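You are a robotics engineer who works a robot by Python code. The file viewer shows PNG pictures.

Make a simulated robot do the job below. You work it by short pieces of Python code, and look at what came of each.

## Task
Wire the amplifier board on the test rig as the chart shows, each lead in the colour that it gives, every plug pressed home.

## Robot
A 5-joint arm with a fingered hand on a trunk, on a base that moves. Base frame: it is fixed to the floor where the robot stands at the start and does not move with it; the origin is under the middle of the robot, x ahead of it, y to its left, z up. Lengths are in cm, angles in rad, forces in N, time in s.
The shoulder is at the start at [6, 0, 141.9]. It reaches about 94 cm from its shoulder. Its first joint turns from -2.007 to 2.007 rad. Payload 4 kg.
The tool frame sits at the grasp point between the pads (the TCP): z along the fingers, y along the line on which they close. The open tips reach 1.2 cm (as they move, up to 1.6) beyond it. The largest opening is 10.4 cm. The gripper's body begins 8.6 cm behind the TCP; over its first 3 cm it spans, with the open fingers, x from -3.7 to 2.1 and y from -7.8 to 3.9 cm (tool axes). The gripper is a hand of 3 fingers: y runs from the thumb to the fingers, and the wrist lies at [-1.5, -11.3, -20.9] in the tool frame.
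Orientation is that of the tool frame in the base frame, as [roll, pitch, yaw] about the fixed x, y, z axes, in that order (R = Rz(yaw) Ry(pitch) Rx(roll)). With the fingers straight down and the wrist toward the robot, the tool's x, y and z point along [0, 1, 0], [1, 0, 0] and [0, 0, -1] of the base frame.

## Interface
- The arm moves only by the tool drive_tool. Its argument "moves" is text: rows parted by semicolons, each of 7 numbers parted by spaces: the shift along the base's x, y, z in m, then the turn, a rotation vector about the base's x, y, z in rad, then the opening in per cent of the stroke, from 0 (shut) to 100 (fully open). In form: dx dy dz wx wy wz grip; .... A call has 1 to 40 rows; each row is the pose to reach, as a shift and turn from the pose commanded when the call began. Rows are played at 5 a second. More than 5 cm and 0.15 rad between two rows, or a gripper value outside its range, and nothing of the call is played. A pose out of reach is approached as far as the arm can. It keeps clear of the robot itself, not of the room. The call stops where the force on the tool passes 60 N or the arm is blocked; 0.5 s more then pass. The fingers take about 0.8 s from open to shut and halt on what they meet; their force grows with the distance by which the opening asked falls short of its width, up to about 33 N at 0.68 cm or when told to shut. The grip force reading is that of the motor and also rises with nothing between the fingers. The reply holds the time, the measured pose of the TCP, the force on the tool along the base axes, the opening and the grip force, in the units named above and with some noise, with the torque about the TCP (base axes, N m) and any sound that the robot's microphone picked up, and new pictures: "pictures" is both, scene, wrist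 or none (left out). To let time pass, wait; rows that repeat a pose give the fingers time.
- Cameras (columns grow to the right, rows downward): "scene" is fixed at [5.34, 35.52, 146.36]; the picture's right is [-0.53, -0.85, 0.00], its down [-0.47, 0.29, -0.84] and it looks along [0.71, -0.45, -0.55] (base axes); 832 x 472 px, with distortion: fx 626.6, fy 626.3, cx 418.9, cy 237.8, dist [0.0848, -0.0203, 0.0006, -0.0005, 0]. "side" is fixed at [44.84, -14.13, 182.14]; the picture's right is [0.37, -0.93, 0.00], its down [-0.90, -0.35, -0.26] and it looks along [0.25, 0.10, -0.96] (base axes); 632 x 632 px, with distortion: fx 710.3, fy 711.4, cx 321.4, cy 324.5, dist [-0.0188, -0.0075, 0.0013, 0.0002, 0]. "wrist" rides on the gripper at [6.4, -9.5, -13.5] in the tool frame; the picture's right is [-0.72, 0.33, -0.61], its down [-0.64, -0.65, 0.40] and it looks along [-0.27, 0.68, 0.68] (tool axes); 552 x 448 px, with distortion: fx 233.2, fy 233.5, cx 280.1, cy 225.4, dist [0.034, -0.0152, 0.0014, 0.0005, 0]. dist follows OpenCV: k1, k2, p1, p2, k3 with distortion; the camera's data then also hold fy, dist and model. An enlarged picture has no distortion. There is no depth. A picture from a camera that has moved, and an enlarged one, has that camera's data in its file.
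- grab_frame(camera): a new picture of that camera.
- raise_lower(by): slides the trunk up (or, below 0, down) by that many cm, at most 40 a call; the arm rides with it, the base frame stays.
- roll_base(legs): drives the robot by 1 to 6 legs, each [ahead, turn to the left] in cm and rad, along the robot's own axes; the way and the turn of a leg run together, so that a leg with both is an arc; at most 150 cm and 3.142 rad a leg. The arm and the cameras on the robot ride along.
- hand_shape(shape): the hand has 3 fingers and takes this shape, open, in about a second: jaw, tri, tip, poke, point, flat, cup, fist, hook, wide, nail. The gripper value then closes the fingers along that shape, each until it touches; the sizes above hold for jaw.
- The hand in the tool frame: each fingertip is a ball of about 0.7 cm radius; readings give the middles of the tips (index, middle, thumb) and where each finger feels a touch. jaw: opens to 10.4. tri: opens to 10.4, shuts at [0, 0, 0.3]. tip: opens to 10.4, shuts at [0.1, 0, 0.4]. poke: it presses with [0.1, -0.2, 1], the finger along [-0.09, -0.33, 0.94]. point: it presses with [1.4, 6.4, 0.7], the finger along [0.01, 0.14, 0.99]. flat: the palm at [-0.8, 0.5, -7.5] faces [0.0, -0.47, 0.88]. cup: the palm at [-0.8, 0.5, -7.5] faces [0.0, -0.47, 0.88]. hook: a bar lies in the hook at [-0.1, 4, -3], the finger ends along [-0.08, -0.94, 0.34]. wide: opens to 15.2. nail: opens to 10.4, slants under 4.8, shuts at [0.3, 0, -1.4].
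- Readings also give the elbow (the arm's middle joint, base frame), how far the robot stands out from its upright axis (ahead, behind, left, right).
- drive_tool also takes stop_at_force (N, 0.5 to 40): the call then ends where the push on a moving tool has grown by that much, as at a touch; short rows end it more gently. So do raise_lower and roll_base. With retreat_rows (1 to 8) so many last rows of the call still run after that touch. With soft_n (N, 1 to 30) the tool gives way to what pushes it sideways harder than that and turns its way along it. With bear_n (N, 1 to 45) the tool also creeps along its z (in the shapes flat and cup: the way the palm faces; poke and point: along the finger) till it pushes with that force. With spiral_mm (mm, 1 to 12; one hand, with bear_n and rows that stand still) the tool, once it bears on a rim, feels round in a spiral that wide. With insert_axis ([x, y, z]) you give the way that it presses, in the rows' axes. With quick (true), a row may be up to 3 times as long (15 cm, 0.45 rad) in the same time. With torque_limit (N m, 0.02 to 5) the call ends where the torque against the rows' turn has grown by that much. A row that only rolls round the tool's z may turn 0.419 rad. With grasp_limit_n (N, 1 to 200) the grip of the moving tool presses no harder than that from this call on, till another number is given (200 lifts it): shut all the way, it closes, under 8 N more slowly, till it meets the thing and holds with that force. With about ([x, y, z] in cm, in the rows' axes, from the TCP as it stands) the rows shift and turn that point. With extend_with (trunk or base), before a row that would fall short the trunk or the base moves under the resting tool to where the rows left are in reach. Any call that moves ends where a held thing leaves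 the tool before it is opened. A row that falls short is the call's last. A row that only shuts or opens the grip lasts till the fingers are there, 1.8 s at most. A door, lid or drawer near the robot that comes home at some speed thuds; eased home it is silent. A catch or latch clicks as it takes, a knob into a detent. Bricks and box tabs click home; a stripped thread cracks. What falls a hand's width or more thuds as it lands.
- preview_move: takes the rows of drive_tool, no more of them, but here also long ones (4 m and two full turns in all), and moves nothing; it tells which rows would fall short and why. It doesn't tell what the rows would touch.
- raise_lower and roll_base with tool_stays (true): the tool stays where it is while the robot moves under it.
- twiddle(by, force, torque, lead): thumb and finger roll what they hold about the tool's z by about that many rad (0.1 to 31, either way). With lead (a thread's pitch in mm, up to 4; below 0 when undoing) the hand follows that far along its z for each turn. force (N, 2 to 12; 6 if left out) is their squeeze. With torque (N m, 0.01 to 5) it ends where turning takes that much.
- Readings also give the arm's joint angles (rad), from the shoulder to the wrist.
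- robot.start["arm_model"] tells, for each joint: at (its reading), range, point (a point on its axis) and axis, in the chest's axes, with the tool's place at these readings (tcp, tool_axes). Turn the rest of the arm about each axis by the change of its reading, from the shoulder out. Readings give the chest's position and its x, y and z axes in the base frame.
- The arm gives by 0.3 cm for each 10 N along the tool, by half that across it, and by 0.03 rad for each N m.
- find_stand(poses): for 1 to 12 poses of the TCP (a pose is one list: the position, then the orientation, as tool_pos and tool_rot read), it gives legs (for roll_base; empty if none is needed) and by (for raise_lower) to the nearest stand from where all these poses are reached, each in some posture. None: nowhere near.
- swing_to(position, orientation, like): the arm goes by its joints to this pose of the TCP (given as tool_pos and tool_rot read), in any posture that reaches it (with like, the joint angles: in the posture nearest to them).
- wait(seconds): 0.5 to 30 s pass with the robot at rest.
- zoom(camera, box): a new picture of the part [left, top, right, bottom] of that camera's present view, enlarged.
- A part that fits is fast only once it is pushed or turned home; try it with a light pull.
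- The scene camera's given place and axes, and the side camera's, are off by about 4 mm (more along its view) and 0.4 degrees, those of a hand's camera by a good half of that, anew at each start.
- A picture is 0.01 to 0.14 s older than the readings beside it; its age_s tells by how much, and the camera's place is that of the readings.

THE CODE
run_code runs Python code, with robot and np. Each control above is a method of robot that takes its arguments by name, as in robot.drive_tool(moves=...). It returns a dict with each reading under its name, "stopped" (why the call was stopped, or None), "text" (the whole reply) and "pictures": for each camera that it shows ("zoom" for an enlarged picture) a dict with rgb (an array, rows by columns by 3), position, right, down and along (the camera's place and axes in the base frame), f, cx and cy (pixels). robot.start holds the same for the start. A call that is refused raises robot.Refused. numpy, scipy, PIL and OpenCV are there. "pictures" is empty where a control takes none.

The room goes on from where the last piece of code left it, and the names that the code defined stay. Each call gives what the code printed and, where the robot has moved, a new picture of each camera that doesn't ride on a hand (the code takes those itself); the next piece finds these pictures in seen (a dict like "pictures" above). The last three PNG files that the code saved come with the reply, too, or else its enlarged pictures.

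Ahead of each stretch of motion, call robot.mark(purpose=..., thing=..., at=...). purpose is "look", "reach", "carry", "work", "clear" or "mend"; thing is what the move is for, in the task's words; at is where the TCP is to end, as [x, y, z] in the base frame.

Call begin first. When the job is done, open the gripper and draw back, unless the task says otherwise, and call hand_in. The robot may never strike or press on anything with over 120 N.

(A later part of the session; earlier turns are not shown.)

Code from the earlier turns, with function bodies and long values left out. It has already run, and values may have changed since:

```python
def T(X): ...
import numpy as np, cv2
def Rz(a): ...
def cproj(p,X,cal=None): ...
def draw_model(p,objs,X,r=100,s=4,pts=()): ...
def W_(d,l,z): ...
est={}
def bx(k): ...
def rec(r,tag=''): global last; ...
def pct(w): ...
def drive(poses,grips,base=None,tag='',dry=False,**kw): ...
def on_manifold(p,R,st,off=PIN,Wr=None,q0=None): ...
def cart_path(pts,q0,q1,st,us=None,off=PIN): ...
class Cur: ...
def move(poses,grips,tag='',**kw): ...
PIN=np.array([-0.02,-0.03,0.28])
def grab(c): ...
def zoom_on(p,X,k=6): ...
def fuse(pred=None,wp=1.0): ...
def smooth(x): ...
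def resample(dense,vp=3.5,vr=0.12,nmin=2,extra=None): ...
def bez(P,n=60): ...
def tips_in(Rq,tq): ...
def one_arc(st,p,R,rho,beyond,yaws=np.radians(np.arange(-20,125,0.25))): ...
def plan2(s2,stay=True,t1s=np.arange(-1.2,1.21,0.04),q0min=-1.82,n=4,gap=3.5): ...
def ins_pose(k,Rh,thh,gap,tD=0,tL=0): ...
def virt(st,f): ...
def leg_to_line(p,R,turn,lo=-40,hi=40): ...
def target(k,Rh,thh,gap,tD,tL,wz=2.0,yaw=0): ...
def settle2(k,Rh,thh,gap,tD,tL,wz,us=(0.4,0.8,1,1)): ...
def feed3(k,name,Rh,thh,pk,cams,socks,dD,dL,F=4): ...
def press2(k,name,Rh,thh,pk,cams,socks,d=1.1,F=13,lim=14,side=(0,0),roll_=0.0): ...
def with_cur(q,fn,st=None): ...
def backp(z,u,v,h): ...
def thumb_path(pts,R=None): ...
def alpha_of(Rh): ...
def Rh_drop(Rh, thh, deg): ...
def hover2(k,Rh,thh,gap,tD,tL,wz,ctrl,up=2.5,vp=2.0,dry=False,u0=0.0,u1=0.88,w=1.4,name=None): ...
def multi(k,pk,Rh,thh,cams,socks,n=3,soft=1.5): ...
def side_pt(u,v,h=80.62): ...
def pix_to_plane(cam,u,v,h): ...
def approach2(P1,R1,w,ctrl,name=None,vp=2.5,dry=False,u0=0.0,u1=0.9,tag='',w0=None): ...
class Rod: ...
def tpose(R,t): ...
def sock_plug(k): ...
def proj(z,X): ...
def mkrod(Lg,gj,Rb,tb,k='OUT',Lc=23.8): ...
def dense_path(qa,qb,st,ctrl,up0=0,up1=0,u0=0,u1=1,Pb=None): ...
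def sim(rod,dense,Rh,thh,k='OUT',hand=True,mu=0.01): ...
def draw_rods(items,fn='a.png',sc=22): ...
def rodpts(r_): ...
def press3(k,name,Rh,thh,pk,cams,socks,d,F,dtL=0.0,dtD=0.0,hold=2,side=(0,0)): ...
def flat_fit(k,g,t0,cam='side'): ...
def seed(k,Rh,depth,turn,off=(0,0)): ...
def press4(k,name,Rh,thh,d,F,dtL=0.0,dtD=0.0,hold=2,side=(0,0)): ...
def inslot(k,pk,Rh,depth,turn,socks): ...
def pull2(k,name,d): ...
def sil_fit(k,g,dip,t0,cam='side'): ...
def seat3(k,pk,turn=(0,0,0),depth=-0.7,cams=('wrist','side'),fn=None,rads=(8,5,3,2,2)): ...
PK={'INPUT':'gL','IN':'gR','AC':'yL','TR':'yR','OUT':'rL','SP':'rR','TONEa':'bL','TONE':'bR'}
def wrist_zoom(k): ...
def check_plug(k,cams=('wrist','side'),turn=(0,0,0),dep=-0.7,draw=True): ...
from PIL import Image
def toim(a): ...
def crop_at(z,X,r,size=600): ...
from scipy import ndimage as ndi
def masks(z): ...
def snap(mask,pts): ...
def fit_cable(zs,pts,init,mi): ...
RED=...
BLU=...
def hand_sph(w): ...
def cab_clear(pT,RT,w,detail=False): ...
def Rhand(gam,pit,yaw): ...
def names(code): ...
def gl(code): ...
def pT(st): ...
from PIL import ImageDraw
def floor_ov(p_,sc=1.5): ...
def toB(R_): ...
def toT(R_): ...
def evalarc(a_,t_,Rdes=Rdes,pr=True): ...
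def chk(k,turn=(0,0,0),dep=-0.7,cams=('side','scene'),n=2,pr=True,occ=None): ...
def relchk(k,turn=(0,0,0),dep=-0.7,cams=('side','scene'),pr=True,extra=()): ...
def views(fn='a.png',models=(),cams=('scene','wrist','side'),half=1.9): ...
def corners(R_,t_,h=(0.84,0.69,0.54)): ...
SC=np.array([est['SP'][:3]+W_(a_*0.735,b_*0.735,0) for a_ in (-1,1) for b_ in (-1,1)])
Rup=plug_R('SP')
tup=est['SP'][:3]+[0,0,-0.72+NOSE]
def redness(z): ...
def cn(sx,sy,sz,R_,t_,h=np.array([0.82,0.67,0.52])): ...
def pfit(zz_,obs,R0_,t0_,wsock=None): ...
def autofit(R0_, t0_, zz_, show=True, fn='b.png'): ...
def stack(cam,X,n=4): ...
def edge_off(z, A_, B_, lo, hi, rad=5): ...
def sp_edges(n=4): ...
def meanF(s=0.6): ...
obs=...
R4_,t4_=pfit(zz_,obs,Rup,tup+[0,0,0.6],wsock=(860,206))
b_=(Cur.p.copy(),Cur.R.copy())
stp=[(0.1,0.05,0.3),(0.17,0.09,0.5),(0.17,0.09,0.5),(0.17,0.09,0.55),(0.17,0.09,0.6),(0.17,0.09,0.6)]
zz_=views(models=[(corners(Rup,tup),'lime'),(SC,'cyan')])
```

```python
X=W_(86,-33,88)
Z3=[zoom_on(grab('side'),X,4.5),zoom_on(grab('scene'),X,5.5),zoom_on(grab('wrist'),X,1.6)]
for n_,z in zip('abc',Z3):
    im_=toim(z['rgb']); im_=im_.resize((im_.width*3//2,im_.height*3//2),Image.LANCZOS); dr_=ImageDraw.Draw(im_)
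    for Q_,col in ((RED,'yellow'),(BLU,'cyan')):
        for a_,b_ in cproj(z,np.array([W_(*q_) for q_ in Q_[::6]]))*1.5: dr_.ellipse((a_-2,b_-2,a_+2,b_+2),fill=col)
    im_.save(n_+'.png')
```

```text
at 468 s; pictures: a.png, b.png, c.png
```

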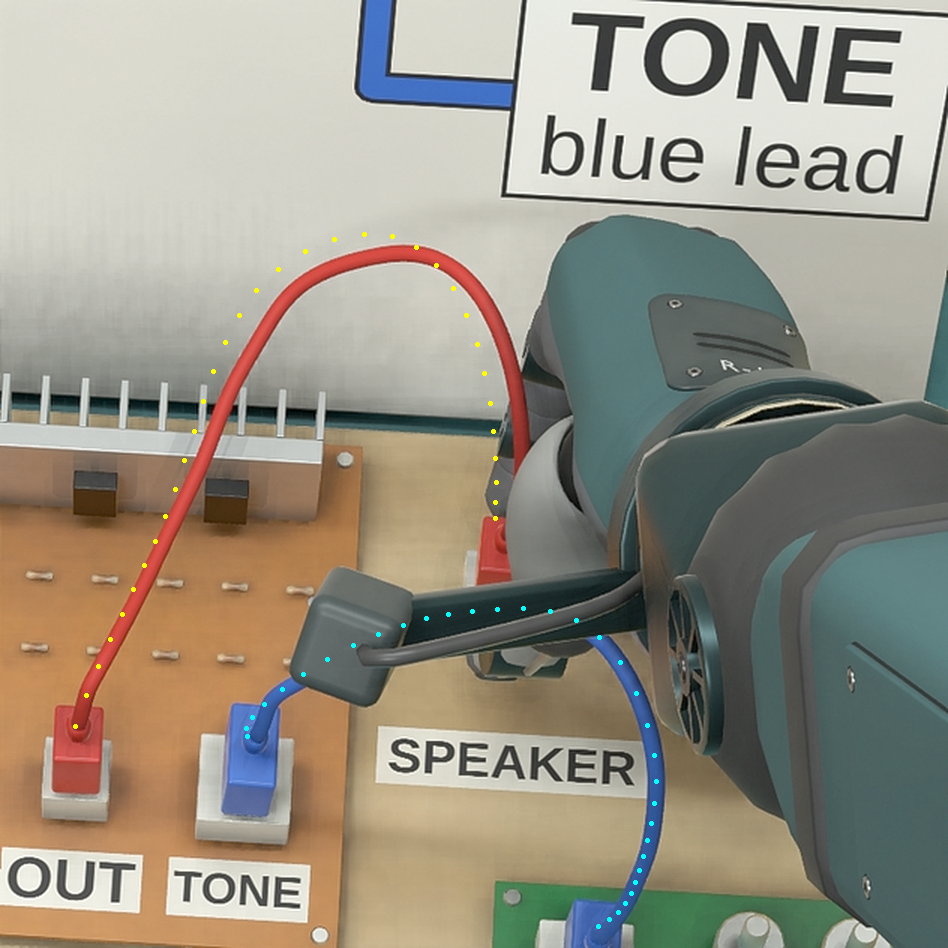

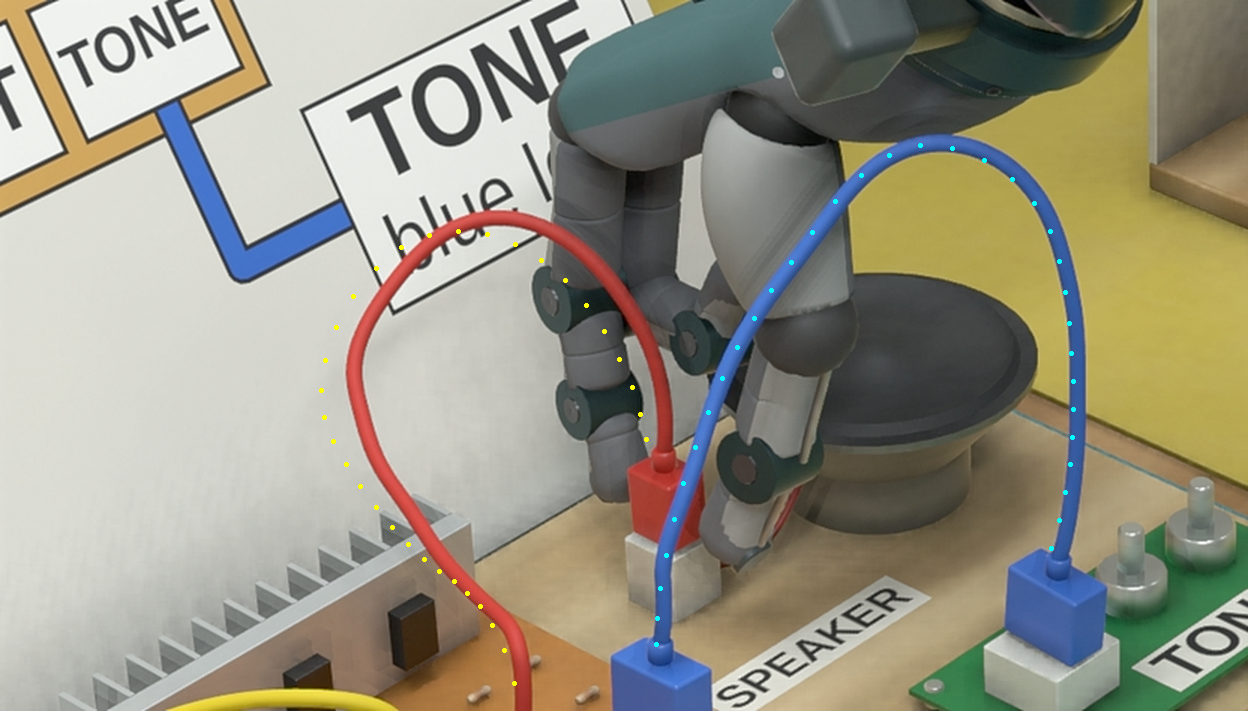

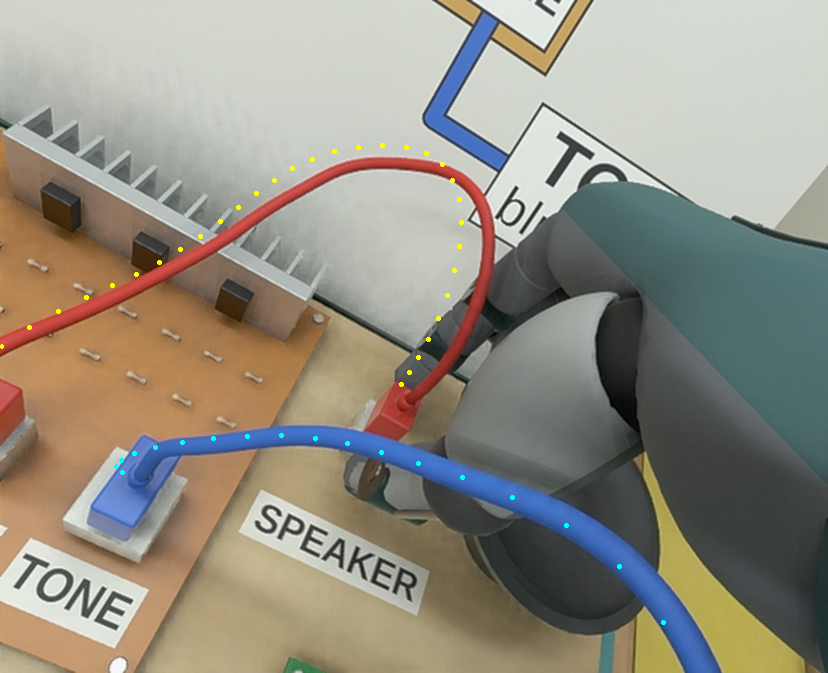

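```python
pts_red=[[(80,715),(88,685),(125,615),(180,510),(225,400),(265,325),(300,283),(350,260),(405,253),(455,272),(495,325),(518,390),(522,450)],
 [(664,450),(662,385),(640,325),(605,268),(560,232),(500,218),(440,235),(390,285),(358,345),(360,420),(395,495),(445,560),(495,610),(520,655),(523,700)],
 [(408,400),(445,365),(475,315),(488,250),(478,200),(440,168),(385,163),(330,175),(270,208),(200,255),(130,290),(60,320),(5,345)]]
RED=fit_cable(Z3,pts_red,[(80.8,-24.7,85.2),(82.9,-25.6,86.8),(85.6,-26.5,86.4),(88.3,-27.2,86.9),(90.2,-28.8,88),(90.2,-31.2,89.9),(88.4,-33.2,90),(86.6,-34,88),(86.0,-34.0,85.2)],0)
P0_=Cur.p+Cur.R@PIN; zb_=-Cur.R[:,2]
Pend=W_(62,-38,104)
Rend=Cur.R
(pe_,Re_),qe_,_,_=on_manifold(Pend,Rend,Cur.st,PIN); print(qe_.round(2))
ctrl=[P0_+zb_*2.5+W_(0,-0.6,0),P0_+zb_*5+W_(0,-2.0,0),P0_+zb_*12+W_(0,-1.5,0),W_(86,-39.5,104),W_(76,-39,105)]
pts_=bez([P0_]+ctrl+[Pend])
dense,qs=cart_path(pts_,Cur.q.copy(),qe_,Cur.st,smooth((np.linspace(0,1,60)-0.4)/0.6))
dense[0]=(Cur.p,Cur.R)
poses,us=resample(dense,3.0,0.135,extra=np.r_[np.linspace(2.6,1,19),np.ones(40)])
ws=2.3+(8-2.3)*smooth((np.array(us)-0.55)/0.4)
for (p_,R_),w_,u_ in zip(poses,ws,us): print(round(u_,2),T(p_).round(1),round(w_,1),np.round(cab_clear(T(p_),toT(R_),w_),1))
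print(qs.min(0).round(2),qs.max(0).round(2))
```

```text
len 23.5 res 0.12
[[80.8, -24.7, 85.2], [82.5, -25.6, 86.8], [85.3, -26.7, 86.4], [88.0, -27.7, 87.0], [90.2, -29.1, 88.2], [90.1, -31.4, 90.0], [88.3, -33.3, 90.3], [86.6, -34.1, 88.0], [86.0, -34.0, 85.2]]
[-1.24 -0.06  2.44  0.11  0.41]
0.0 [ 86.1 -34.4  84.3] 2.3 [0.8 0.  1.6 3.7 4.3]
0.02 [ 86.1 -34.7  84.8] 2.3 [ 0.8 -0.   1.9  4.   4.5]
0.04 [ 86.1 -35.1  85.7] 2.3 [ 0.8 -0.   1.9  4.5  4.7]
0.08 [ 86.1 -35.7  86.8] 2.3 [1.2 0.4 1.8 5.2 5. ]
0.11 [ 86.1 -36.2  88.1] 2.3 [1.5 1.2 2.4 6.1 5.4]
0.15 [ 86.1 -36.6  89.5] 2.3 [1.9 1.8 3.5 7.2 5.8]
0.19 [ 86.  -37.1  91. ] 2.3 [2.7 2.8 4.9 8.5 6.4]
0.24 [ 85.7 -37.6  92.8] 2.3 [ 4.   3.5  6.7 10.   7.2]
0.3 [ 85.2 -38.   95.1] 2.3 [ 5.8  3.9  9.  12.   8.3]
0.37 [ 84.2 -38.4  97.7] 2.3 [ 8.3  4.3 11.6 14.5 10. ]
0.45 [ 82.5 -38.7 100. ] 2.3 [10.8  5.4 13.9 16.9 12.3]
0.52 [ 80.3 -38.9 101.9] 2.3 [13.2  6.8 15.8 19.1 14.9]
0.59 [ 77.7 -38.9 103.1] 2.5 [15.4  8.  17.4 21.  17.7]
0.67 [ 75.  -38.8 103.9] 3.5 [17.3  8.8 18.7 22.6 20.5]
0.74 [ 72.1 -38.7 104.3] 5.0 [18.8  9.6 19.8 23.9 22.6]
0.82 [ 69.2 -38.5 104.5] 6.5 [20.3 10.5 20.8 25.1 24.7]
0.89 [ 66.4 -38.3 104.5] 7.6 [21.9 11.7 21.9 26.5 26.9]
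0.95 [ 64.  -38.2 104.4] 8.0 [23.5 12.9 23.1 27.8 29. ]
0.99 [ 62.5 -38.1 104.3] 8.0 [24.5 13.8 24.  28.7 30.3]
1.0 [ 62.  -38.  104.3] 8.0 [24.9 14.2 24.2 29.  30.8]
[-1.24 -0.06  1.6  -0.03  0.38] [-1.14  0.92  2.44  0.19  0.41]
at 468 s; pictures: none, as the robot has not moved
```

```python
robot.mark(purpose='clear',thing='red lead plug at SPEAKER',at=poses[-1][0].round(1).tolist())
ws=2.3+(10.4-2.3)*smooth((np.array(us)-0.55)/0.4)
gs=[min(100,pct(w_)) for w_ in ws]
r=move(poses+[poses[-1]],gs+[gs[-1]],'leave SP again'); fuse()
print([l for l in last['text'].split('\n') if 'heard' in l])
tiles=[]; FITS={}
for k in PK:
    ps_,R2,t2,ts=relchk(k)
    FITS[k]=(R2,t2,ts)
    X=est[k][:3]+np.array([0,0,0.5]); z=ps_[1]; tiles.append(crop_at(z,X,1.9/np.linalg.norm(X-np.array(z['position']))*z['f'],480))
S_=Image.new('RGB',(1920,960))
for i,t_ in enumerate(tiles): S_.paste(t_,(480*(i%4),480*(i//4)))
S_.save('a.png')
```

```text
t 471.9 stopped None TCP(D,L,z) [ 61.96 -38.16 104.27] F [ 0.4 -0.3 -0.4] tq [0.01, -0.02, 0.01] w 9.76 gf 0.1 q [-1.241 -0.059  2.45   0.108  0.412] stand [ 20.11 -46.58 113.97] -55.85
    fingertips: [[0.02, 5.79, 0.24], [-0.9, -0.35, -4.69], [-0.08, -5.94, 0.16]]
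    joints allow a turn about the tool's z of: [0.0, 0.0]
    off aim [-0.02 -0.03  0.01] [ 0.08 -0.02 -0.04]
[]
INPUT socket off [ 0.01 -0.   -0.01] tip rel [ 0.01 -0.02 -0.67] turn [0.4 0.3 1.2]
IN socket off [ 0.01  0.   -0.01] tip rel [-0.    0.05 -0.79] turn [ 3.2 -1.7 -0.1]
AC socket off [0.02 0.   0.  ] tip rel [-0.   -0.01 -0.72] turn [ 0.3  0.8 -1.9]
TR socket off [ 0.01 -0.    0.01] tip rel [ 0.03  0.01 -0.65] turn [ 3.6 -1.9 -1.1]
OUT socket off [ 0.02 -0.01 -0.01] tip rel [-0.04 -0.01 -0.71] turn [0.3 3.  0.9]
SP socket off [-0.    0.01 -0.02] tip rel [ 0.03 -0.05 -0.73] turn [-1.3  0.9 -3.5]
TONEa socket off [ 0.   -0.01  0.  ] tip rel [-0.02  0.03 -0.69] turn [ 3.8  2.1 -0.3]
TONE socket off [-0.01 -0.   -0.  ] tip rel [ 0.02  0.02 -0.69] turn [ 2.2 -3.5 -1. ]
at 493 s; pictures: scene, side, a.png
```

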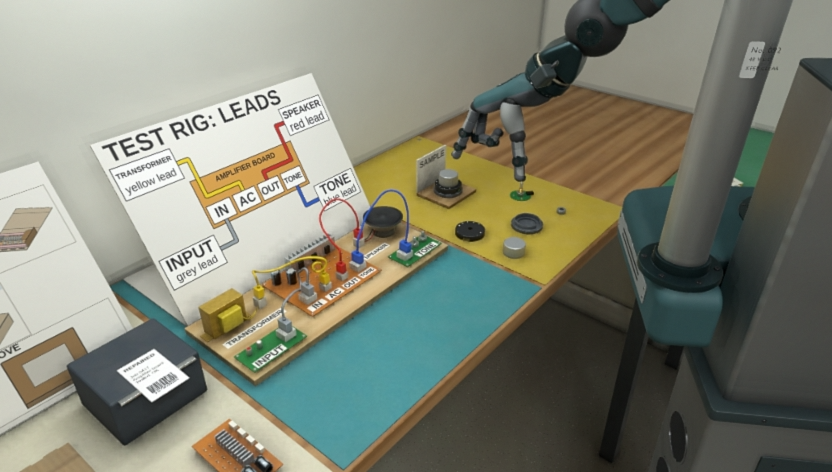

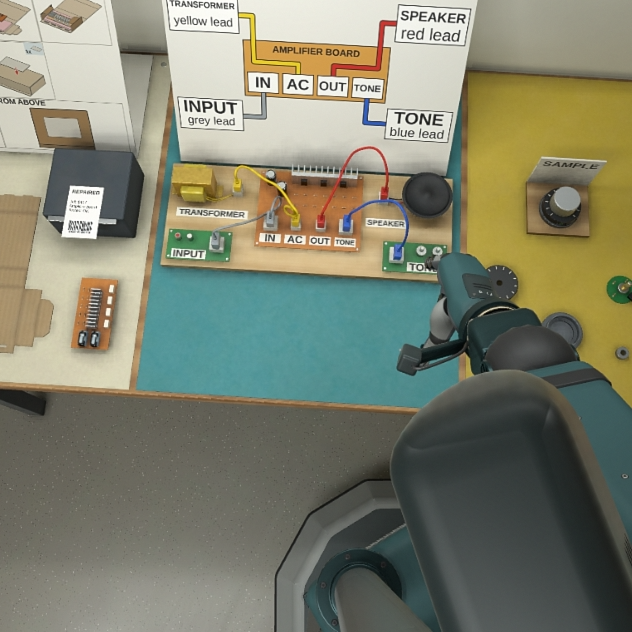

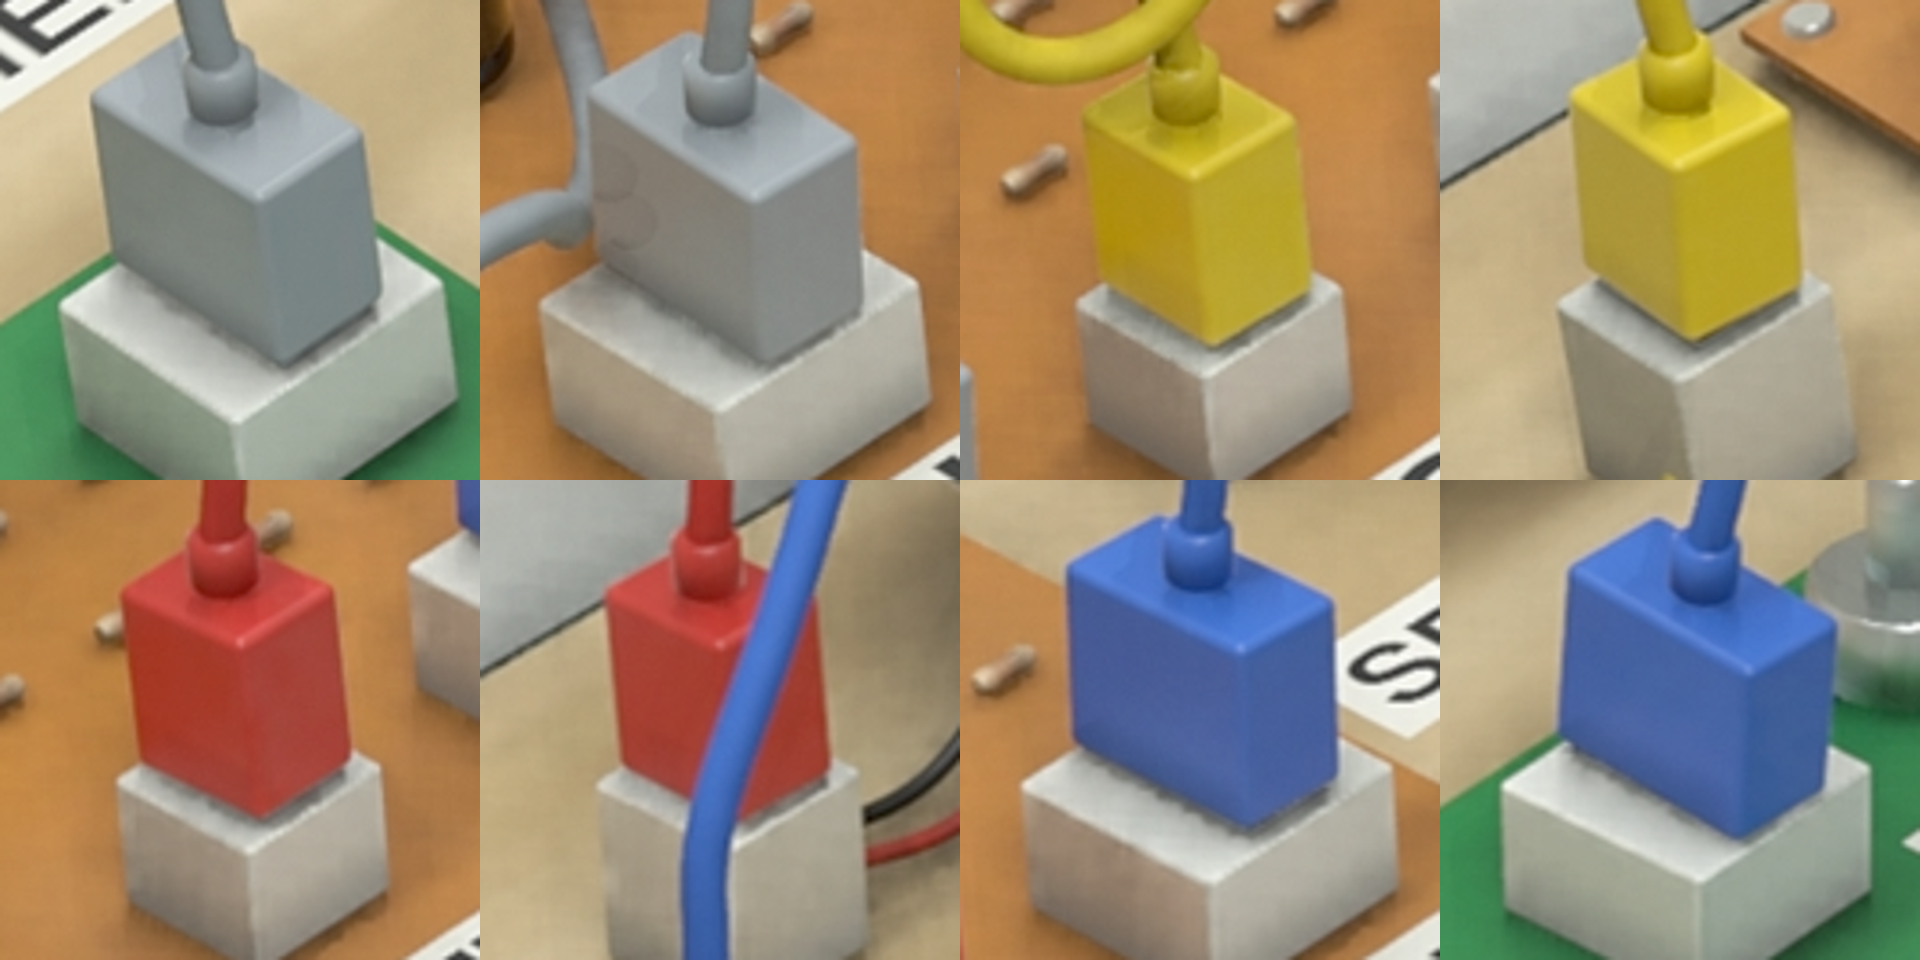

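```python
print(bx('gL'),bx('INPUT'),bx('bL'),bx('yR'))
tiles=[]
for c in ('scene','side','wrist'):
    for k in ('INPUT','IN','TR'):
        R2,t2,ts=FITS[k]; X=est[k][:3]+np.array([0,0,0.5]); z=zoom_on(grab(c),X,6)
        r_=int(1.9/np.linalg.norm(X-np.array(z['position']))*z['f'])
        im_=draw_model(z,[(bx(PK[k])[:1],R2,t2),(bx(k)[:1],Rz(est[k][3]),ts)],X,r_,8)
        im_=im_ if isinstance(im_,Image.Image) else Image.fromarray(im_)
        tiles.append(im_.resize((600,600)))
S_=Image.new('RGB',(1800,1800))
for i,t_ in enumerate(tiles): S_.paste(t_,(600*(i%3),600*(i//3)))
S_.save('a.png')
```

```text
[(array([0., 0., 0.]), array([0.841, 0.984, 0.539]), 0.08, 'body'), (array([1.235, 0.   , 0.   ]), array([0.394, 0.787, 0.278]), 0.0, 'nose')] [(array([ 0. ,  0. , -0.6]), array([1.037, 1.037, 0.6  ]), 0.0, 'nobot'), (array([0.   , 0.   , 0.064]), array([0.863, 0.363, 0.   ]), 0.0, 'top')] [(array([0., 0., 0.]), array([0.841, 0.984, 0.539]), 0.08, 'body'), (array([1.235, 0.   , 0.   ]), array([0.394, 0.787, 0.278]), 0.0, 'nose')] [(array([0., 0., 0.]), array([0.841, 0.691, 0.539]), 0.08, 'body'), (array([1.235, 0.   , 0.   ]), array([0.394, 0.488, 0.278]), 0.0, 'nose')]
at 504 s; pictures: a.png
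```

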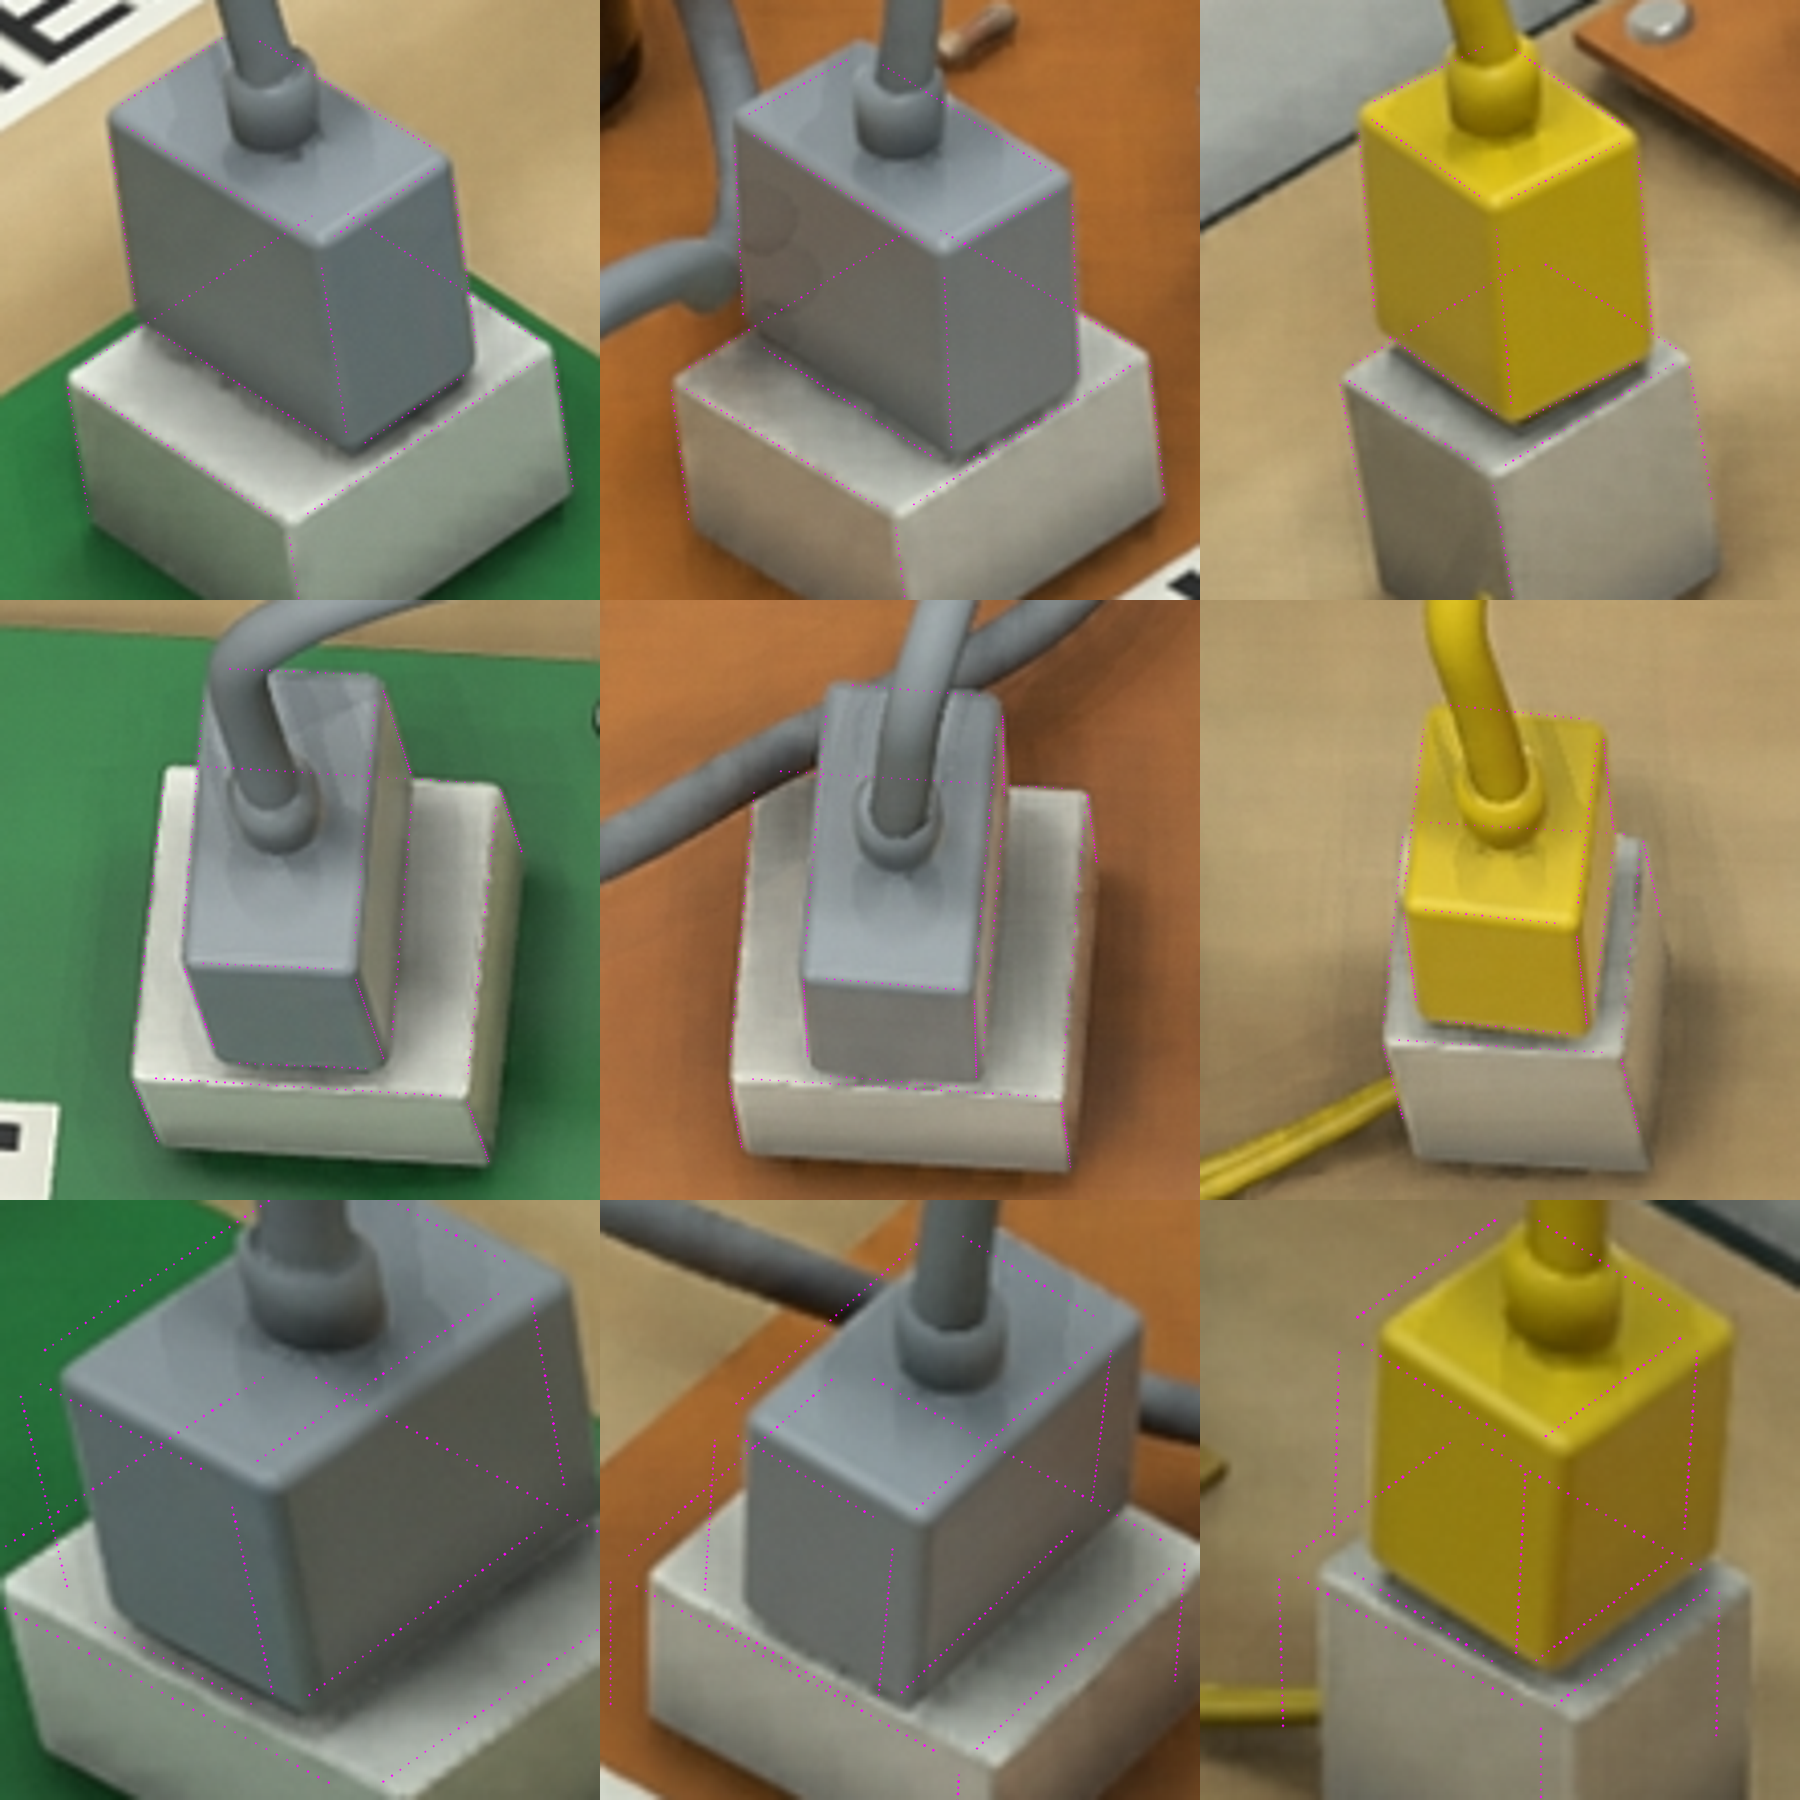

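```python
X=W_(83,-28,86)
A1=stack('side',X,1); za_=zoom_on(grab('side'),W_(83,-23,84),2.2); e1=sp_edges(2)
r_=robot.wait(seconds=15)
zb2=zoom_on(grab('side'),W_(83,-23,84),2.2); e2=sp_edges(2)
print(e1,e2,r_['t'],[l for l in r_['text'].split('\n') if 'heard' in l])
d_=np.abs(ndi.gaussian_filter(za_['rgb'].astype(float)-zb2['rgb'].astype(float),(1.2,1.2,0))).max(2)
print(d_.max())
S_=Image.new('RGB',(1264,632)); S_.paste(toim(zb2['rgb']),(0,0)); S_.paste(Image.fromarray(np.clip(d_*10,0,255).astype(np.uint8)).convert('RGB'),(632,0)); S_.save('a.png')
```

```text
[-0.01   0.014 -0.031 -0.018] [-0.011  0.014 -0.031 -0.018] 524.8 []
3.3529555773857913
at 528 s; pictures: scene, side, a.png
```

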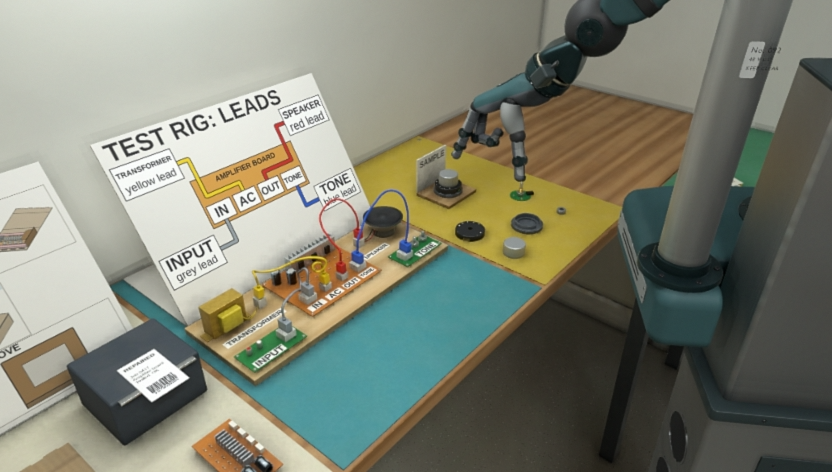

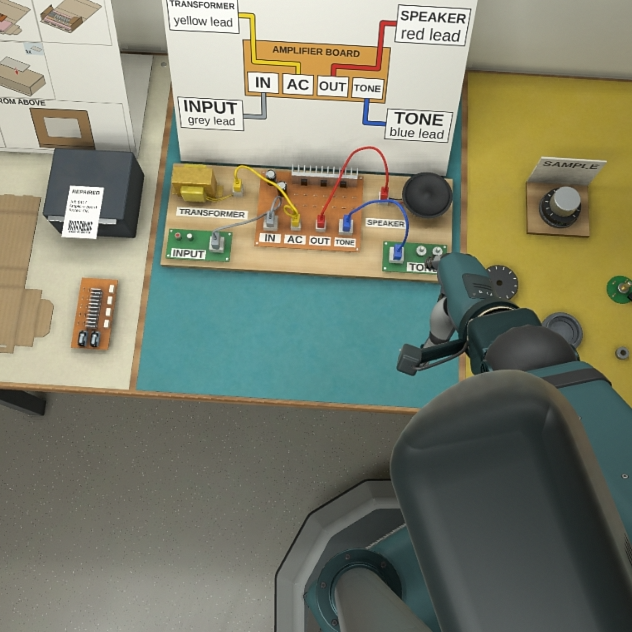

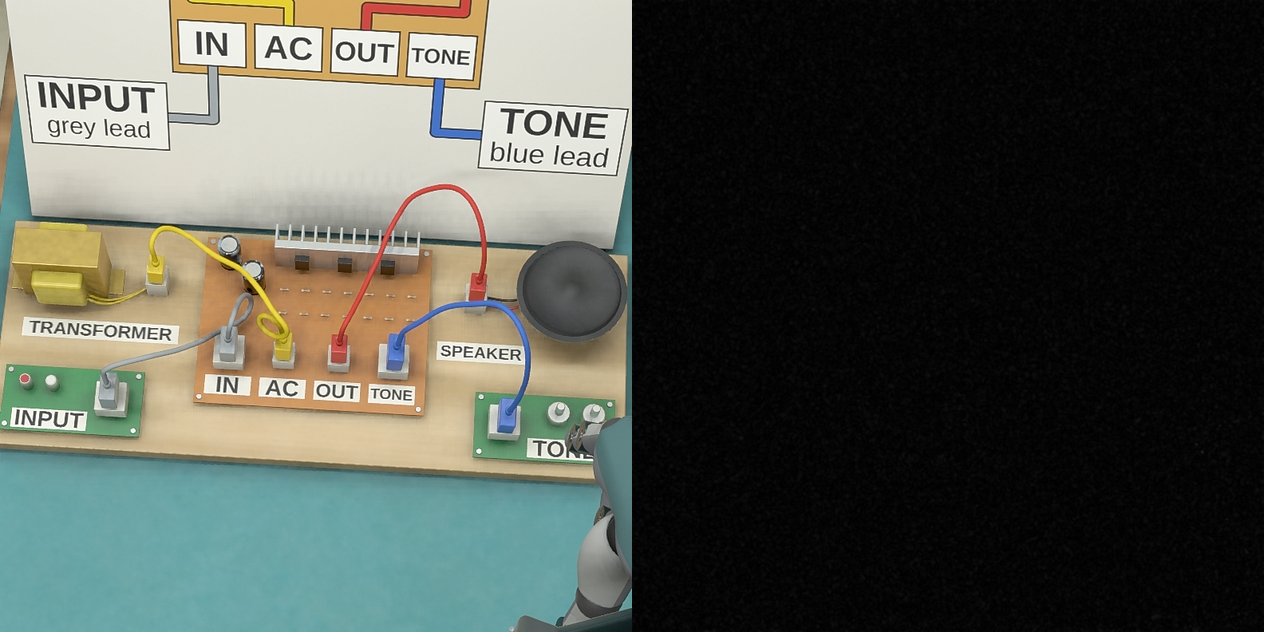

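Request:
hand_in()

```text
Handed in.
```

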